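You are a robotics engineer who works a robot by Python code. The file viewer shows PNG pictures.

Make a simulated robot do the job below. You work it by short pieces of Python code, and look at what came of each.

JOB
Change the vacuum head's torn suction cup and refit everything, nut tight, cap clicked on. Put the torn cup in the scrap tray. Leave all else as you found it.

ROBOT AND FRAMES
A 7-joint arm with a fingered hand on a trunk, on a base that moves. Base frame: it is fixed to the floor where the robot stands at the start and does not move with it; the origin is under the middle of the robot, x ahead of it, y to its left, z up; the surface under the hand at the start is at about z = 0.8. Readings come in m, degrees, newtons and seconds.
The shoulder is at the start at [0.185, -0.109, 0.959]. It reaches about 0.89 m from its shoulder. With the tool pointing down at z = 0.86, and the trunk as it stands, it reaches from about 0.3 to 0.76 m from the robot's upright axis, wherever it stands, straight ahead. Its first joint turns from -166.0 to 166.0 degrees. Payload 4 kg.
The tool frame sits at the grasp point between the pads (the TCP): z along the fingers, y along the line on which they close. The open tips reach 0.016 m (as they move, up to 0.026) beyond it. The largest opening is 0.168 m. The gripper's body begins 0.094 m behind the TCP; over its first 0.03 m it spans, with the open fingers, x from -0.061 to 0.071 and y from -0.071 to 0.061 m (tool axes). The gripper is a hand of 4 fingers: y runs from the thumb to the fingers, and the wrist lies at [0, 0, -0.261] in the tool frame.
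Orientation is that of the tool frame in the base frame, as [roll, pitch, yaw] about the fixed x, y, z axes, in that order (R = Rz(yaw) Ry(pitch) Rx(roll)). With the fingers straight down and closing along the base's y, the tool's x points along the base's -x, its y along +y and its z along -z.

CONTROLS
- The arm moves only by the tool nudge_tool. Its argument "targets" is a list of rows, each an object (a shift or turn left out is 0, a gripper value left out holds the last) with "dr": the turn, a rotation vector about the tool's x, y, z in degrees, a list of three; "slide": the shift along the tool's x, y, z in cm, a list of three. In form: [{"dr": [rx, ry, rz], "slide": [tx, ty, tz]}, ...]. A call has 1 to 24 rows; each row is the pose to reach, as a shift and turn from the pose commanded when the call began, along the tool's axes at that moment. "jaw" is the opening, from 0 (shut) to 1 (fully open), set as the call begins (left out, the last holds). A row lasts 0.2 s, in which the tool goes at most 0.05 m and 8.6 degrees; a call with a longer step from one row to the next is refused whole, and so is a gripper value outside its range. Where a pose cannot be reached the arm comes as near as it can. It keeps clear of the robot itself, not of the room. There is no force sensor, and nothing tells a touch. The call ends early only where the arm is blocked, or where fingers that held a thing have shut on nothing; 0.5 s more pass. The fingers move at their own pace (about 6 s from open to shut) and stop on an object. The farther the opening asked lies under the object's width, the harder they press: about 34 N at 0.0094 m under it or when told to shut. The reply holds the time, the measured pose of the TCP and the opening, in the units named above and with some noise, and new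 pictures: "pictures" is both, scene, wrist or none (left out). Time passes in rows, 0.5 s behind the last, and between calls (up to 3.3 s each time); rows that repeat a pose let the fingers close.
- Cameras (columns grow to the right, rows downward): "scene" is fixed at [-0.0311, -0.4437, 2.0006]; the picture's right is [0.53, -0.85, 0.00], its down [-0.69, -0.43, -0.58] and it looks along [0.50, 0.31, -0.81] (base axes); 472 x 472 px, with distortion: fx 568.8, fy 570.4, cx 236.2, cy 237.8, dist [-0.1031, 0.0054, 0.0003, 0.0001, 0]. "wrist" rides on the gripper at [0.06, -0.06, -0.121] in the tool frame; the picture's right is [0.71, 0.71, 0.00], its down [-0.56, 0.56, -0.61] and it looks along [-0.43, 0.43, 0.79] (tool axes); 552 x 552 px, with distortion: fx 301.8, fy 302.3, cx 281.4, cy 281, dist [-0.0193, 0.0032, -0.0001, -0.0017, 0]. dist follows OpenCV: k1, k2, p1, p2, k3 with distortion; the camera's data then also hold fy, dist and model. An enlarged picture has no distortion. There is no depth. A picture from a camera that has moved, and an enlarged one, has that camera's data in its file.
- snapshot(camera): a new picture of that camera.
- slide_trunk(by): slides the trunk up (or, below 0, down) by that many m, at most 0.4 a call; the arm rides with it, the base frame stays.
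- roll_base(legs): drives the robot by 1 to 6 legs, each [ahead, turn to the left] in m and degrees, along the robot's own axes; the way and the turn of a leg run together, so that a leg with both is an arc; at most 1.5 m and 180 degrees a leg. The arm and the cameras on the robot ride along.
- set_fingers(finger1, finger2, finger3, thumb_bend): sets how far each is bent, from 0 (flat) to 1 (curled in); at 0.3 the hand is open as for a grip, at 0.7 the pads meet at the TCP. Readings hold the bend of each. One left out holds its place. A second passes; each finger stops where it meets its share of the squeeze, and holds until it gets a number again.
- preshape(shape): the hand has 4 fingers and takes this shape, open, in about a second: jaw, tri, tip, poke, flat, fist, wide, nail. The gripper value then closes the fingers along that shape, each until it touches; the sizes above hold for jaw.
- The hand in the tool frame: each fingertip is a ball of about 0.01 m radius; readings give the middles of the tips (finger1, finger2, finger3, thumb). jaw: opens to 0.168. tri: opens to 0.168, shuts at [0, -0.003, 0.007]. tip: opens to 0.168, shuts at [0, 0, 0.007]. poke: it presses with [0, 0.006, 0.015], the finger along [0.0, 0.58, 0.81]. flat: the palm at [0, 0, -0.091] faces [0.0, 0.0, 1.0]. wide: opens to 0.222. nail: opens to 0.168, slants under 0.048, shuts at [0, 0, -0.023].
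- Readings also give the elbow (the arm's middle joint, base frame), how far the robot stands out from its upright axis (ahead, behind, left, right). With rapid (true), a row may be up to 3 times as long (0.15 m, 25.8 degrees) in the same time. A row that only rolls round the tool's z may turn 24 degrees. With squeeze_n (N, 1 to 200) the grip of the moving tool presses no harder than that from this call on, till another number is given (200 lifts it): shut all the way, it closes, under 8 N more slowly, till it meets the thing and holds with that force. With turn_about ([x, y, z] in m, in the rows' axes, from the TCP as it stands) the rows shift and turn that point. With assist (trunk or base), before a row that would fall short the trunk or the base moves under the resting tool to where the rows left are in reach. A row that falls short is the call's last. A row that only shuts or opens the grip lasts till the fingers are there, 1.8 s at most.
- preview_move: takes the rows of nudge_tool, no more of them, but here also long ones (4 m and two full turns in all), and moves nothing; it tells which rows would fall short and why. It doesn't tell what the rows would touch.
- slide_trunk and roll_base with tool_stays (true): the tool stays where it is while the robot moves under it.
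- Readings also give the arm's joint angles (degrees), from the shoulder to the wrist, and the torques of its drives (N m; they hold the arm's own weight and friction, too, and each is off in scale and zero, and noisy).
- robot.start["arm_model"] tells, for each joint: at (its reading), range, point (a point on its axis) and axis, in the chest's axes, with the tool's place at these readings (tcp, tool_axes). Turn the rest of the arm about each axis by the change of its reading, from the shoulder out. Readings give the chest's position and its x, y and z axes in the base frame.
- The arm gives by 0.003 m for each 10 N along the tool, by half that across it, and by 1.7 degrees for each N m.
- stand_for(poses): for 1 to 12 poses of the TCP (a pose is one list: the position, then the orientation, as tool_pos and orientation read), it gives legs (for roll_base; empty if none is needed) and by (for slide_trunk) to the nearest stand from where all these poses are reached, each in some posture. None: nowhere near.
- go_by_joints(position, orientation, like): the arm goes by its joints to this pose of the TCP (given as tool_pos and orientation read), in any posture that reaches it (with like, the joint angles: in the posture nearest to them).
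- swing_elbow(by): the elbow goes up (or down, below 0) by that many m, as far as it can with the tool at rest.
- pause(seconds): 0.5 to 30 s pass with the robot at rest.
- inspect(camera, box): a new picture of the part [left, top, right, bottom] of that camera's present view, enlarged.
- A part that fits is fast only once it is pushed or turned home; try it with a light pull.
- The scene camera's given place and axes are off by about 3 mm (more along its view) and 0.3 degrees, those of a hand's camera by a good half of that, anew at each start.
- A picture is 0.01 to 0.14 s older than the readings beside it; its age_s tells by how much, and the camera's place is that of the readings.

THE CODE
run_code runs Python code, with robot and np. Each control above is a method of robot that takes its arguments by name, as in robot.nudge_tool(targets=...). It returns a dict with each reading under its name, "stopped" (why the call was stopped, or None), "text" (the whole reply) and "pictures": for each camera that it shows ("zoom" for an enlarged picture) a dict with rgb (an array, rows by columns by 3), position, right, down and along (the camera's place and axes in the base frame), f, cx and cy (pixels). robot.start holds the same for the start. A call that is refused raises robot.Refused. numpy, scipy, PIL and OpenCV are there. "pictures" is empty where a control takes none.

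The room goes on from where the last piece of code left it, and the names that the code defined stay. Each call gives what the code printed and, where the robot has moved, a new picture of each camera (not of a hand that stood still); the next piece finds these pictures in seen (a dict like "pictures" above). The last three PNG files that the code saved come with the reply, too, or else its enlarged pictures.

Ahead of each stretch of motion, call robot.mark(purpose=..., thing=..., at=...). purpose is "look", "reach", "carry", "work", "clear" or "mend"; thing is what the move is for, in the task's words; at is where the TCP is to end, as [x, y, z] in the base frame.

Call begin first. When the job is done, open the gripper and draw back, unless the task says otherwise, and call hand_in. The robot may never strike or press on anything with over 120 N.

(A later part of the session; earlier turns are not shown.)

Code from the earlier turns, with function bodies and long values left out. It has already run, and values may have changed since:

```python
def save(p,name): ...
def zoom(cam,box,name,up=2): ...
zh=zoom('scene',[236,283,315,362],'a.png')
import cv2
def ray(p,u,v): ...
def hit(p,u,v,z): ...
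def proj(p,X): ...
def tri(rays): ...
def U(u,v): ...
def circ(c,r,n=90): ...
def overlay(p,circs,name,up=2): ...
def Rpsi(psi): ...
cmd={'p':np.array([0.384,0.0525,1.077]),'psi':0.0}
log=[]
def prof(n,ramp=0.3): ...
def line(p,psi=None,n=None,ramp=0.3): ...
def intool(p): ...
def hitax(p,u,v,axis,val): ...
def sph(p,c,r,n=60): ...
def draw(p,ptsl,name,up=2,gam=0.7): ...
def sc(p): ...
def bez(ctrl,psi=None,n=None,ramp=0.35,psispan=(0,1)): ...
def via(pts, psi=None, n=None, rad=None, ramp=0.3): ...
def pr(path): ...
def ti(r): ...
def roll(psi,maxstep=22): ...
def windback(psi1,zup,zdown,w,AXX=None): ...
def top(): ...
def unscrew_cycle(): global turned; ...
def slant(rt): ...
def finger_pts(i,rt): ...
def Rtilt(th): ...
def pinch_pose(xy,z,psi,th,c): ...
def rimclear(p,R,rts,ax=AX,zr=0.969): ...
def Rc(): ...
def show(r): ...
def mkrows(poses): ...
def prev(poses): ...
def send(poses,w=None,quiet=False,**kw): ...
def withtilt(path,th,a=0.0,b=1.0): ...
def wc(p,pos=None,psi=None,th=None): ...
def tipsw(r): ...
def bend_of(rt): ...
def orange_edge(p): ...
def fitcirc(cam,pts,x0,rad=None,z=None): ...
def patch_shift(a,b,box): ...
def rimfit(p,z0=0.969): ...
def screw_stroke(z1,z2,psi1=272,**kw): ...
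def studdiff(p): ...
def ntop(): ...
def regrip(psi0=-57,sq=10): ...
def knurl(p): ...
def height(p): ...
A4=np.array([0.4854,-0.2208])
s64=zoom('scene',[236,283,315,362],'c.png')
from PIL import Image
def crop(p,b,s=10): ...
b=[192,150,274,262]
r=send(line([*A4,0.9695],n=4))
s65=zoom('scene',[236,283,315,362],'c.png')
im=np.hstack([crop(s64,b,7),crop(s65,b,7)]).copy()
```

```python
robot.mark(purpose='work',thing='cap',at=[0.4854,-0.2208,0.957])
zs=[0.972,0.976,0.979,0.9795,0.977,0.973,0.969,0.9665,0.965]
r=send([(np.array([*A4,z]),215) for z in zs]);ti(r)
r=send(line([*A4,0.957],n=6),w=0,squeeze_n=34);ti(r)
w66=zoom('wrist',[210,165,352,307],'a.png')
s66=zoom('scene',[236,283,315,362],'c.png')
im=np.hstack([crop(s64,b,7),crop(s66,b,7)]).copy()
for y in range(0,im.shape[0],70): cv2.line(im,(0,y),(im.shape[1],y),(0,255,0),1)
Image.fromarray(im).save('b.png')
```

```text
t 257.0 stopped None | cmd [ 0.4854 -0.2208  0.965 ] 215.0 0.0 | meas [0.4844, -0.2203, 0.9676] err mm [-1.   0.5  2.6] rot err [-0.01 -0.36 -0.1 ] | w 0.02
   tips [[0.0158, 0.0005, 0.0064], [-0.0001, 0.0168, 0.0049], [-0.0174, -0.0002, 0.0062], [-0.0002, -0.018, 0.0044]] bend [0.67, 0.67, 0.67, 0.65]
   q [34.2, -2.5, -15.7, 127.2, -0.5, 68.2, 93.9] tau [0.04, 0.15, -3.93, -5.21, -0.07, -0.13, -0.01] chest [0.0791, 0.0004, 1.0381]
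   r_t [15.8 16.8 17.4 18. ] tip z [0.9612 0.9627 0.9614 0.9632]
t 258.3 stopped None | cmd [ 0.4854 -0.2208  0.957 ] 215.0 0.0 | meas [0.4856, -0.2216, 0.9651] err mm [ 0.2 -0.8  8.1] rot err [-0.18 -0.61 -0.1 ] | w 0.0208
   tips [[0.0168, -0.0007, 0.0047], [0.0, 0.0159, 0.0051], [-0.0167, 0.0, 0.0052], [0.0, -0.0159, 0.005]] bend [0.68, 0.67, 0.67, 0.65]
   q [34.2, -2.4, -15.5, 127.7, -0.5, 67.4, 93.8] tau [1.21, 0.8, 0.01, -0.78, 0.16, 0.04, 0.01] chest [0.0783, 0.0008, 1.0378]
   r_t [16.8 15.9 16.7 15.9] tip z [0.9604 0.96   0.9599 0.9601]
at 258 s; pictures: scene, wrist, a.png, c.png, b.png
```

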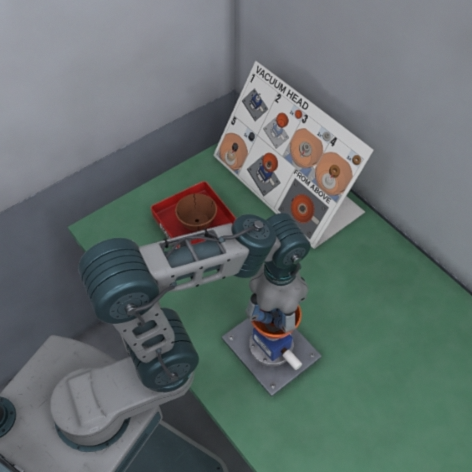

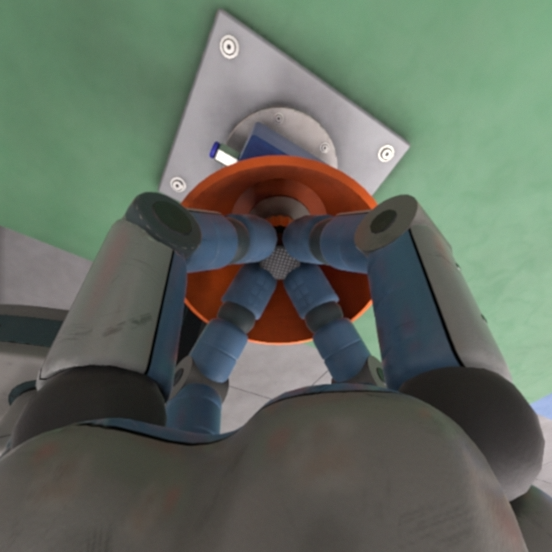

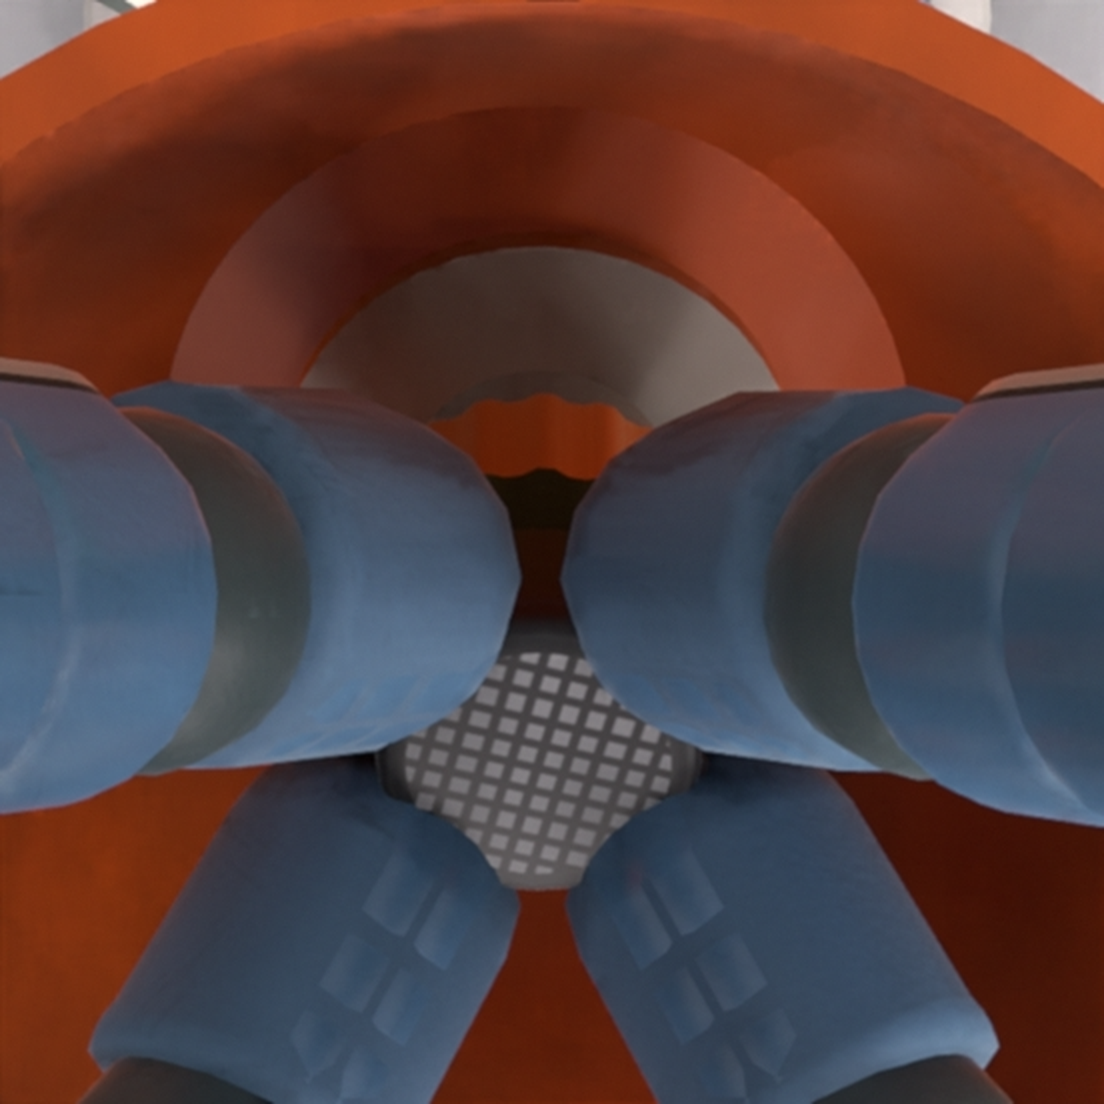

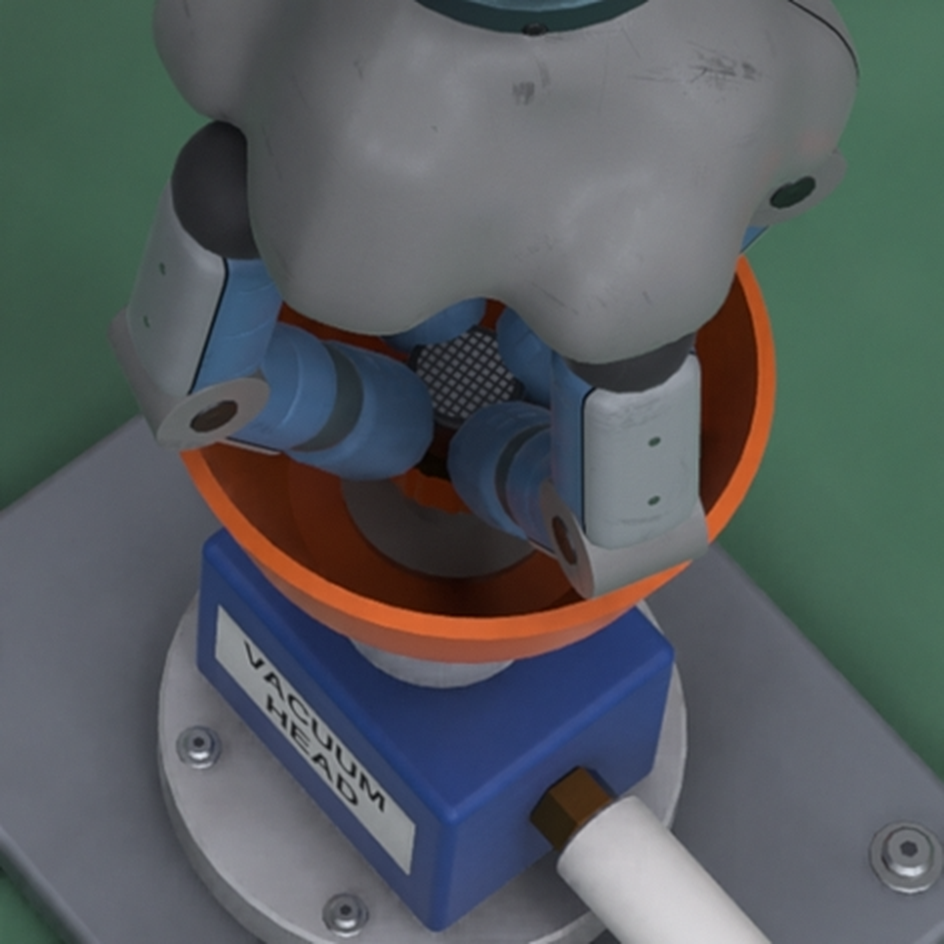

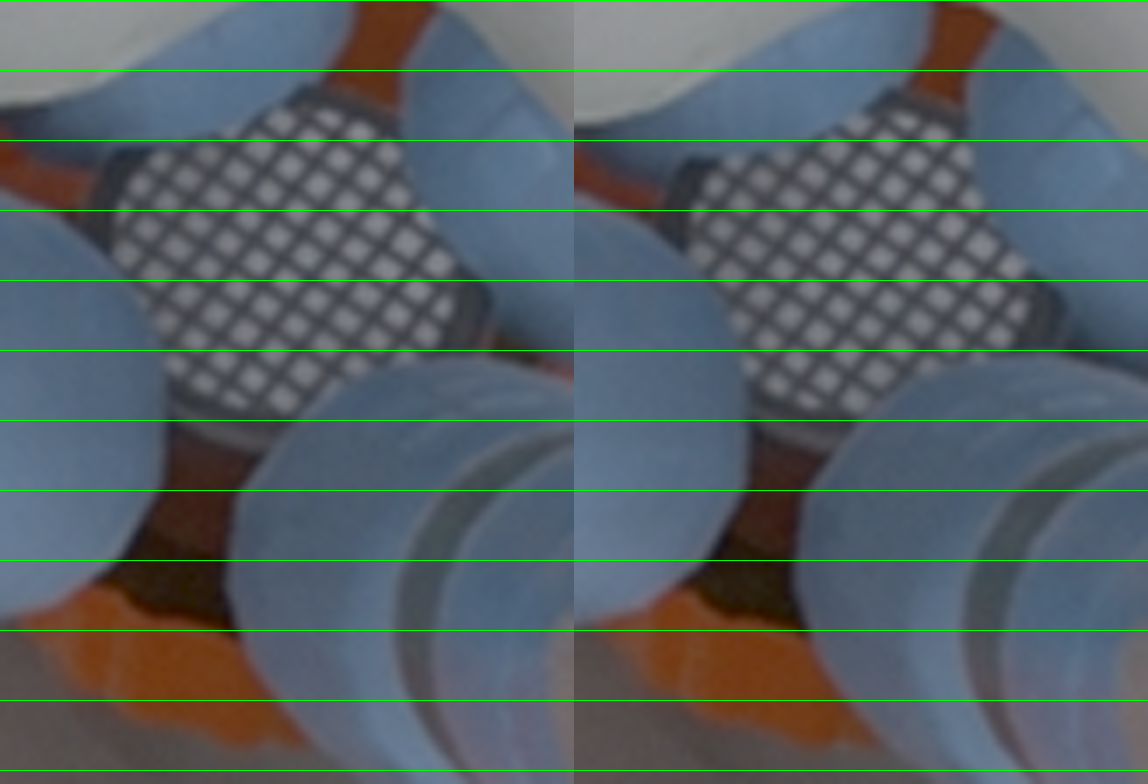

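```python
robot.mark(purpose='work',thing='cap',at=[0.4854,-0.2208,0.969])
r=send(line([*A4,0.969],n=5));ti(r)
w67=zoom('wrist',[210,165,352,307],'a.png')
s67=zoom('scene',[236,283,315,362],'c.png')
def cmp2(p,q,name='b.png'):
    im=np.hstack([crop(p,b,7),crop(q,b,7)]).copy()
    for y in range(0,im.shape[0],70): cv2.line(im,(0,y),(im.shape[1],y),(0,255,0),1)
    Image.fromarray(im).save(name)
def meshshift(p,q):
    A=cv2.cvtColor(crop(p,b,7),cv2.COLOR_RGB2GRAY);B=cv2.cvtColor(crop(q,b,7),cv2.COLOR_RGB2GRAY)
    m=cv2.matchTemplate(B[180-22:330+22,190-10:380+10],A[180:330,190:380],cv2.TM_CCOEFF_NORMED);_,s,_,loc=cv2.minMaxLoc(m)
    return 'up mm',round((22-loc[1])/10.5,2),round(s,2)
cmp2(s66,s67);print(meshshift(s64,s65),meshshift(s64,s66),meshshift(s66,s67))
```

```text
t 259.5 stopped None | cmd [ 0.4854 -0.2208  0.969 ] 215.0 0.0 | meas [0.4859, -0.2217, 0.9673] err mm [ 0.5 -0.9 -1.7] rot err [-0.01 -0.36 -0.1 ] | w 0.0208
   tips [[0.0168, -0.0007, 0.0047], [0.0, 0.0159, 0.0051], [-0.0167, 0.0, 0.0052], [0.0, -0.0159, 0.005]] bend [0.67, 0.67, 0.67, 0.65]
   q [34.1, -2.2, -15.7, 127.3, -0.5, 68.2, 93.8] tau [1.29, 0.85, -5.84, -7.52, 0.13, 0.61, -0.03] chest [0.0805, -0.0007, 1.0373]
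   r_t [16.8 15.9 16.7 15.9] tip z [0.9626 0.9622 0.9621 0.9623]
('up mm', 1.24, 0.99) ('up mm', -0.19, 0.99) ('up mm', 0.0, 0.99)
at 260 s; pictures: scene, wrist, a.png, c.png, b.png
```

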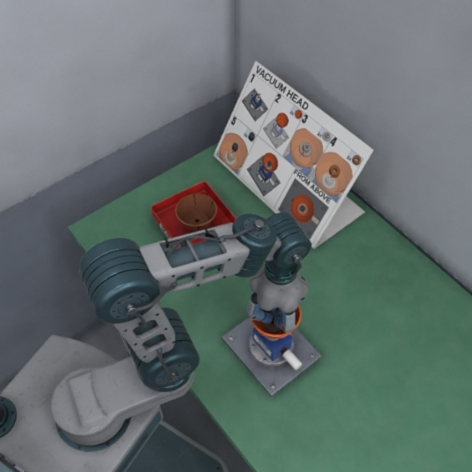

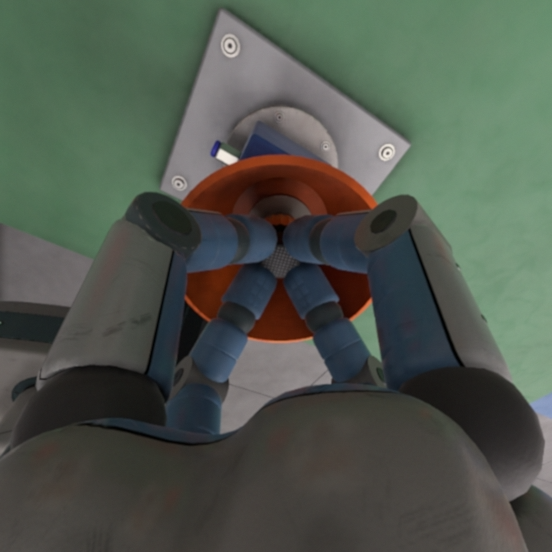

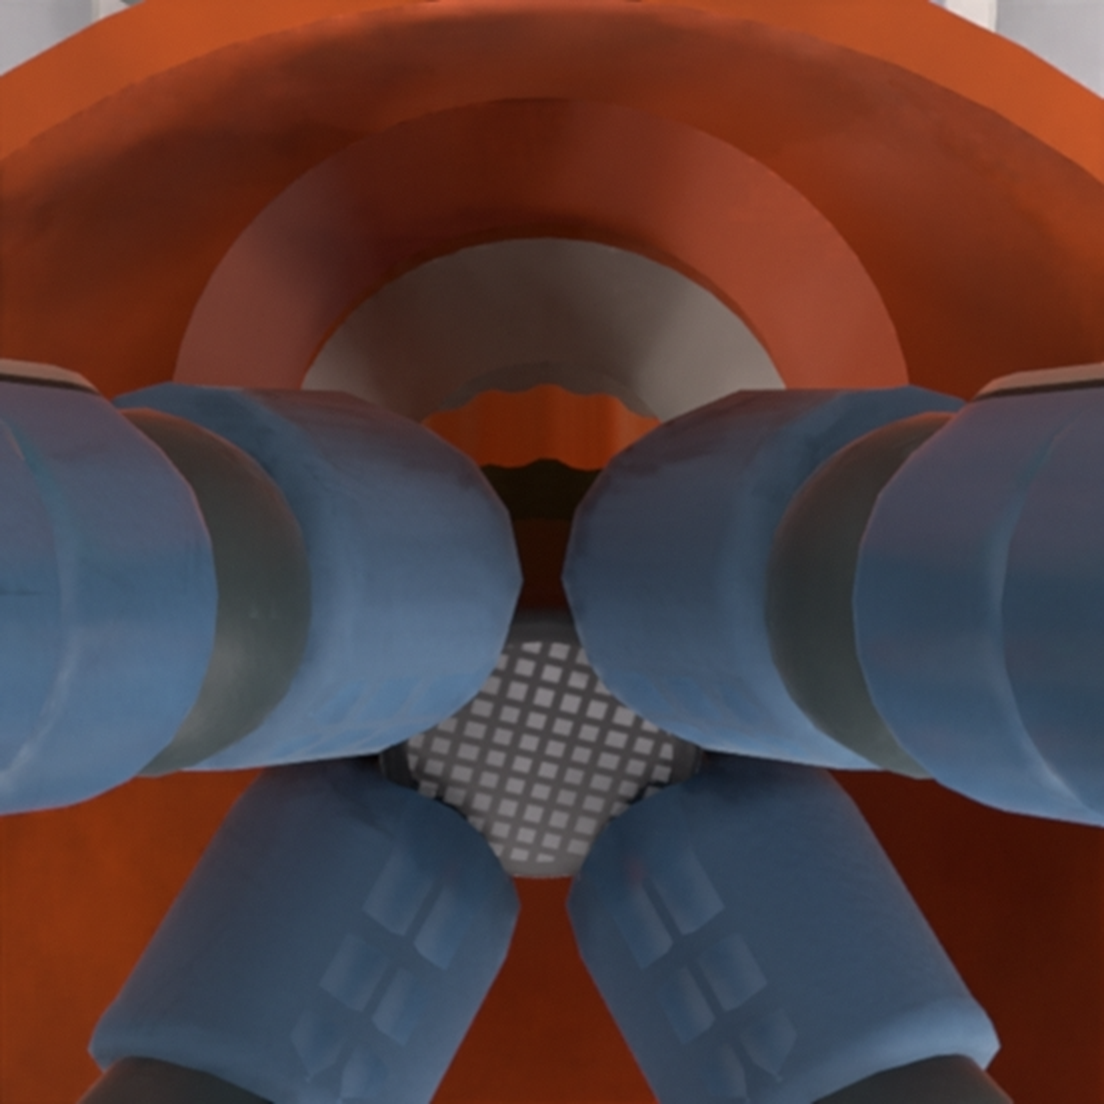

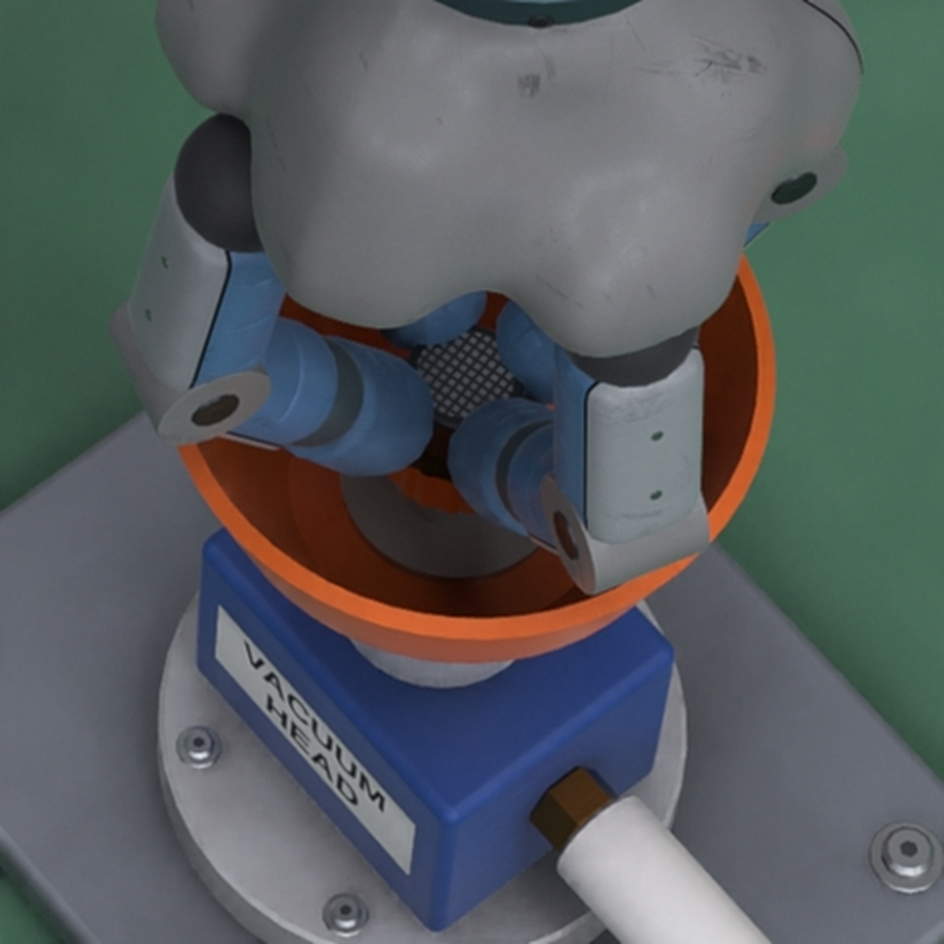

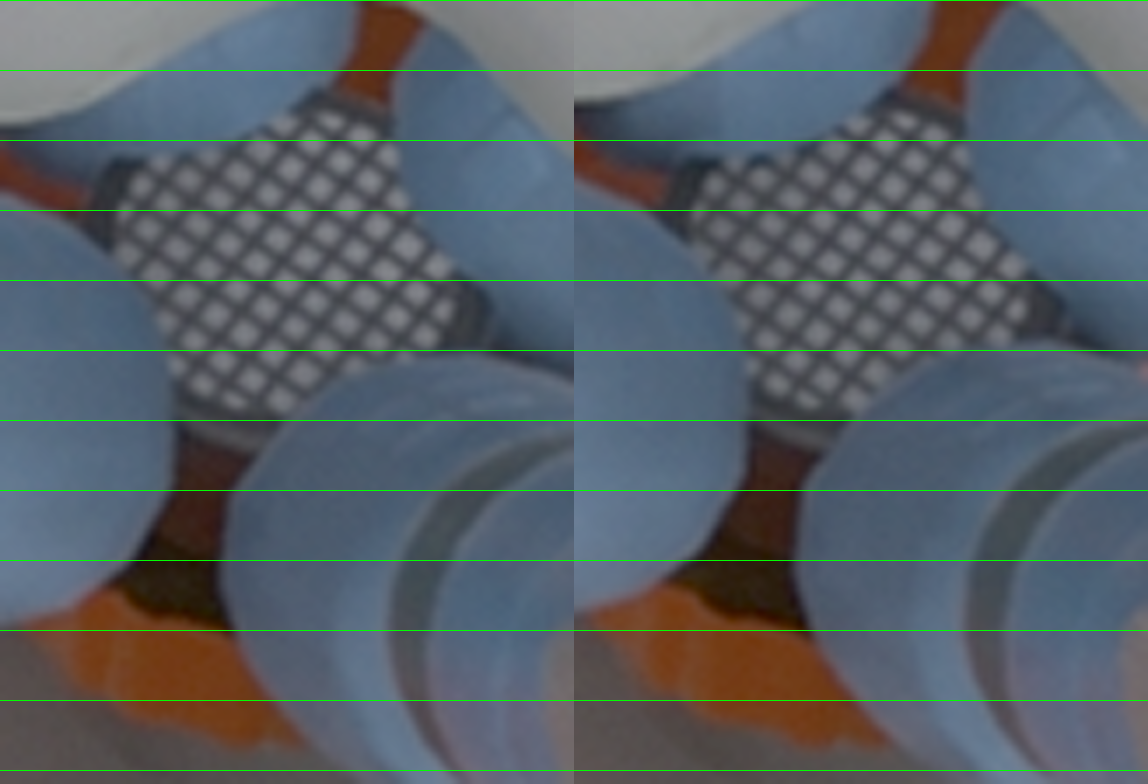

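```python
END=[0.43,-0.15,1.13]
robot.mark(purpose='clear',thing='cap',at=END)
r=send([(cmd['p'],cmd['psi'])],w=0.034);ti(r)
assert r['opening']>0.028 if 'opening' in r else True
path=via([[*A4,1.10],END],215,12,[(0.06,0.05)],ramp=0.35)
print(prev(path))
r=send(path[:4])
r=send(path[4:],w=0.10);ti(r)
s68=zoom('scene',[236,283,315,362],'c.png')
cmp2(zh,s68);print(meshshift(s67,s68))
```

```text
t 260.5 stopped None | cmd [ 0.4854 -0.2208  0.969 ] 215.0 0.0 | meas [0.4851, -0.2204, 0.9689] err mm [-0.3  0.4 -0.1] rot err [-0.01 -0.36 -0.2 ] | w 0.0348
   tips [[0.0255, 0.0001, 0.0065], [-0.0003, 0.0254, 0.0066], [-0.0256, -0.0002, 0.006], [-0.0003, -0.0251, 0.0067]] bend [0.62, 0.62, 0.62, 0.62]
   q [34.1, -2.2, -15.8, 126.9, -0.5, 68.7, 93.8] tau [-0.29, 0.0, -4.52, -6.46, 0.02, -0.11, -0.02] chest [0.0801, -0.0006, 1.0376]
   r_t [25.5 25.4 25.6 25.1] tip z [0.9624 0.9623 0.9629 0.9622]
every row is in reach
fingertips at the last pose, as now bent (base frame): [[0.451, -0.165, 1.125], [0.415, -0.17, 1.125], [0.408, -0.135, 1.125], [0.445, -0.129, 1.125]]
t 261.7 stopped None | cmd [ 0.4854 -0.2208  1.0208] 215.0 0.0 | meas [0.4845, -0.2199, 1.0213] err mm [-0.9  0.9  0.5] rot err [-0.07 -0.44 -0.2 ] | w 0.0353
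   tips [[0.0255, 0.0001, 0.0065], [0.0008, 0.0257, 0.0064], [-0.0256, -0.0002, 0.006], [-0.0003, -0.0251, 0.0067]] bend [0.62, 0.62, 0.62, 0.62]
   q [35.1, -3.6, -17.7, 118.0, -1.0, 79.4, 94.8] tau [-0.41, 0.43, -4.29, -7.0, -0.13, 0.01, 0.04] chest [0.0801, -0.0006, 1.0371]
t 263.8 stopped None | cmd [ 0.43 -0.15  1.13] 215.0 0.0 | meas [0.4288, -0.1512, 1.13] err mm [-1.2 -1.2  0. ] rot err [-0.01 -0.36 -0.2 ] | w 0.099
   tips [[0.0586, 0.0, 0.0061], [-0.0001, 0.0596, 0.007], [-0.0592, 0.0003, 0.0065], [-0.0001, -0.0586, 0.0072]] bend [0.46, 0.46, 0.47, 0.46]
   q [30.0, -5.3, -31.7, 106.3, 0.6, 105.2, 99.9] tau [0.59, 0.08, -0.9, -6.45, 0.06, 0.02, -0.02] chest [0.0802, -0.0005, 1.0377]
   r_t [58.6 59.6 59.2 58.6] tip z [1.1239 1.123  1.1235 1.1228]
('up mm', 0.0, 0.99)
at 264 s; pictures: scene, wrist, c.png, b.png
```

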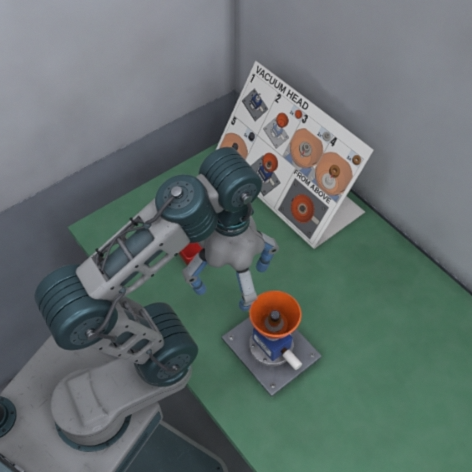

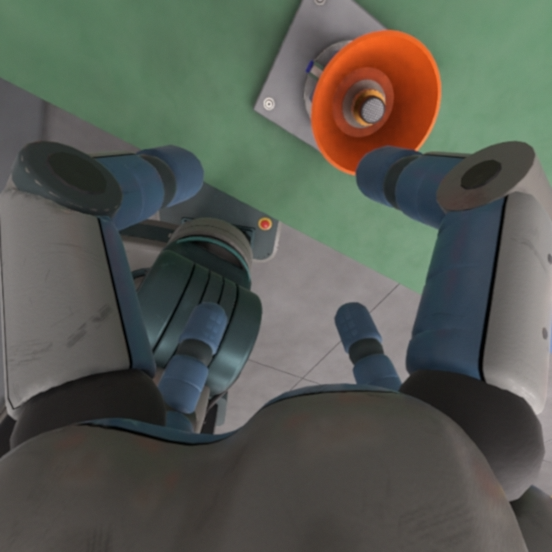

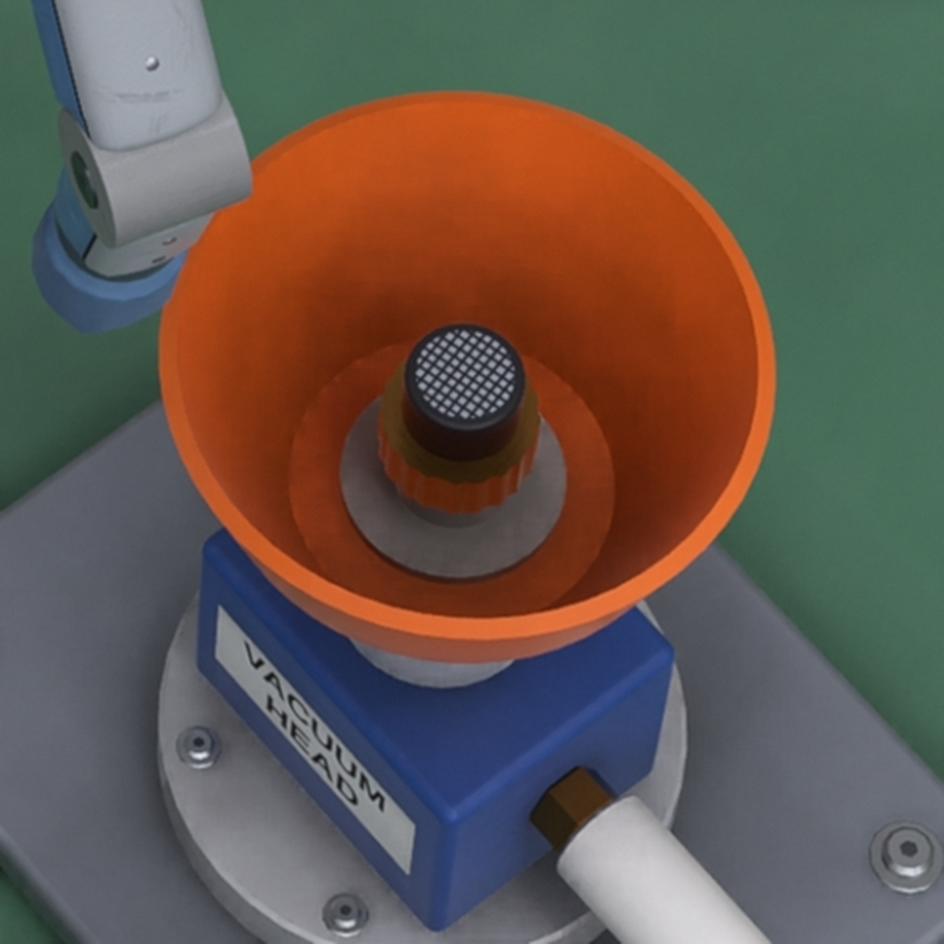

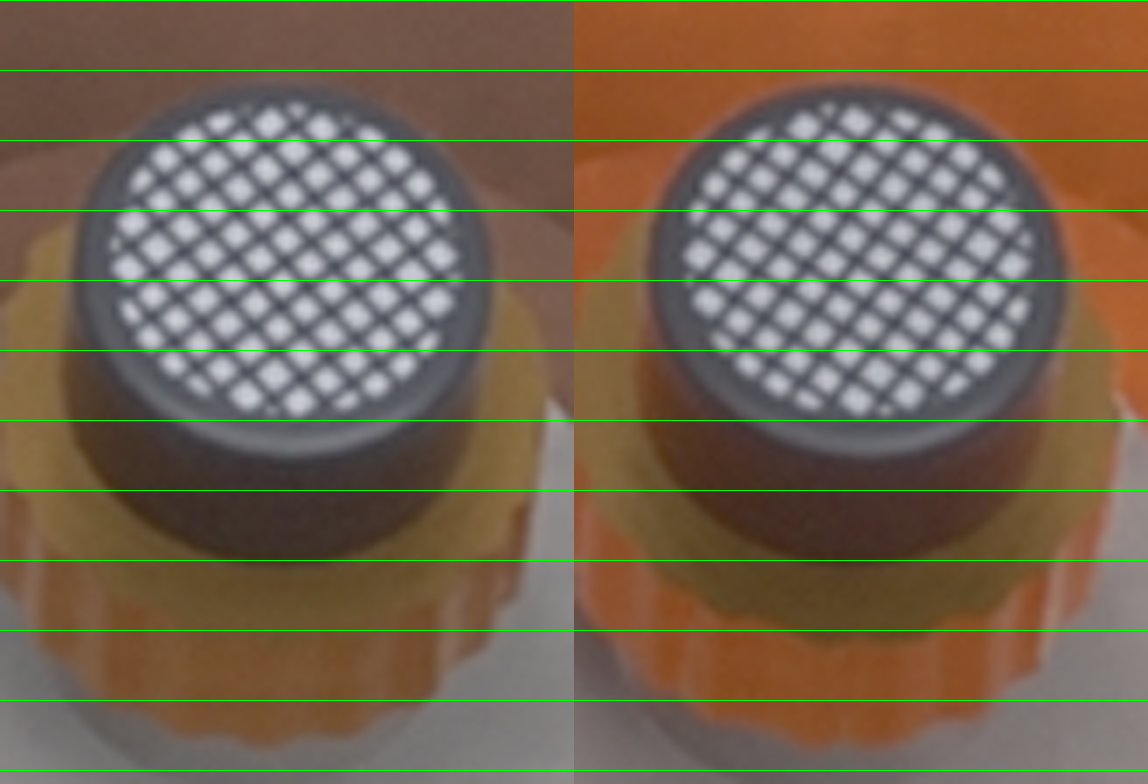

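```python
a=np.asarray(robot.start['pictures']['scene']['rgb']).astype(np.uint8);c=np.asarray(seen['scene']['rgb']).astype(np.uint8)
Image.fromarray(cv2.resize(np.hstack([a,c]),None,fx=1.6,fy=1.6,interpolation=cv2.INTER_CUBIC)).save('a.png')
```

```text
at 264 s; pictures: a.png
```

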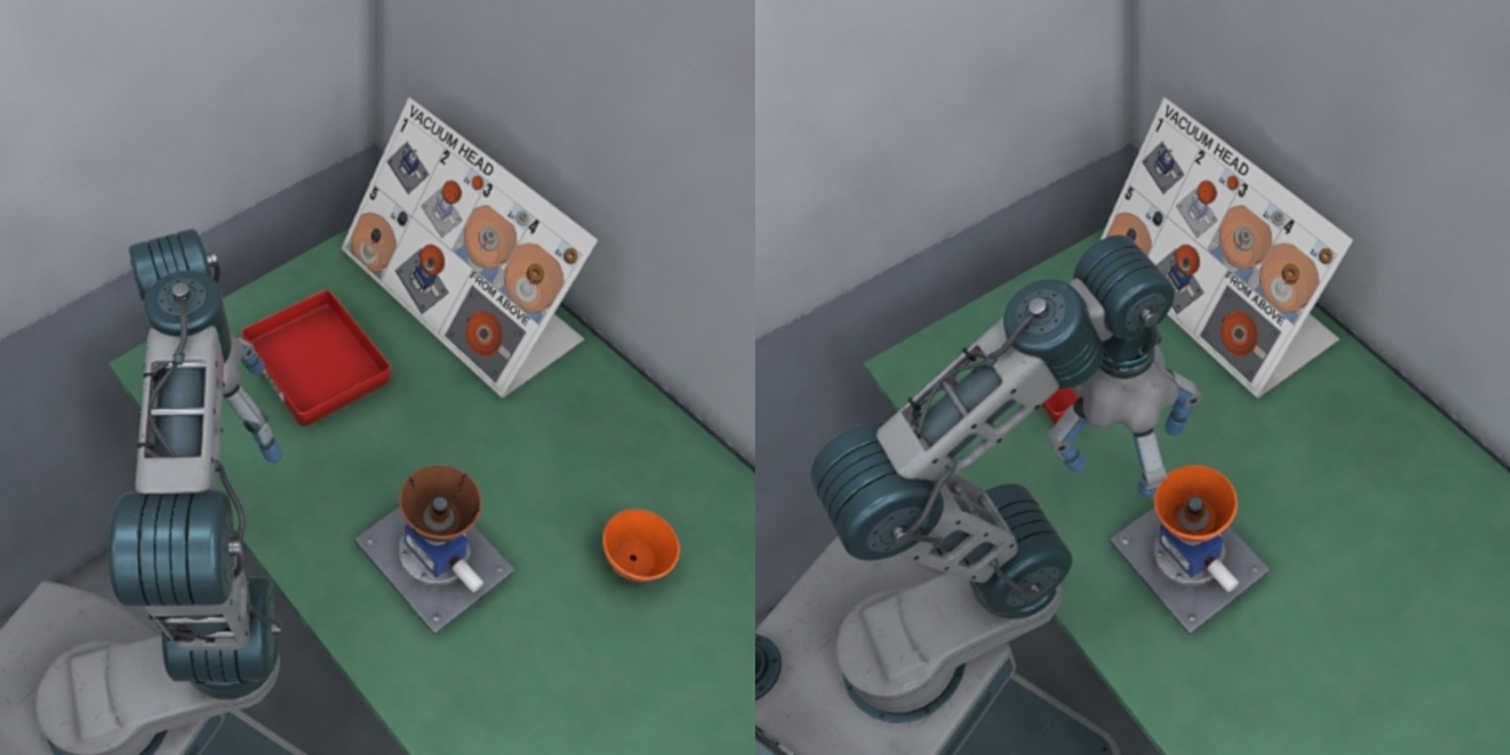

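Request:
hand_in()

```text
Handed in.
```

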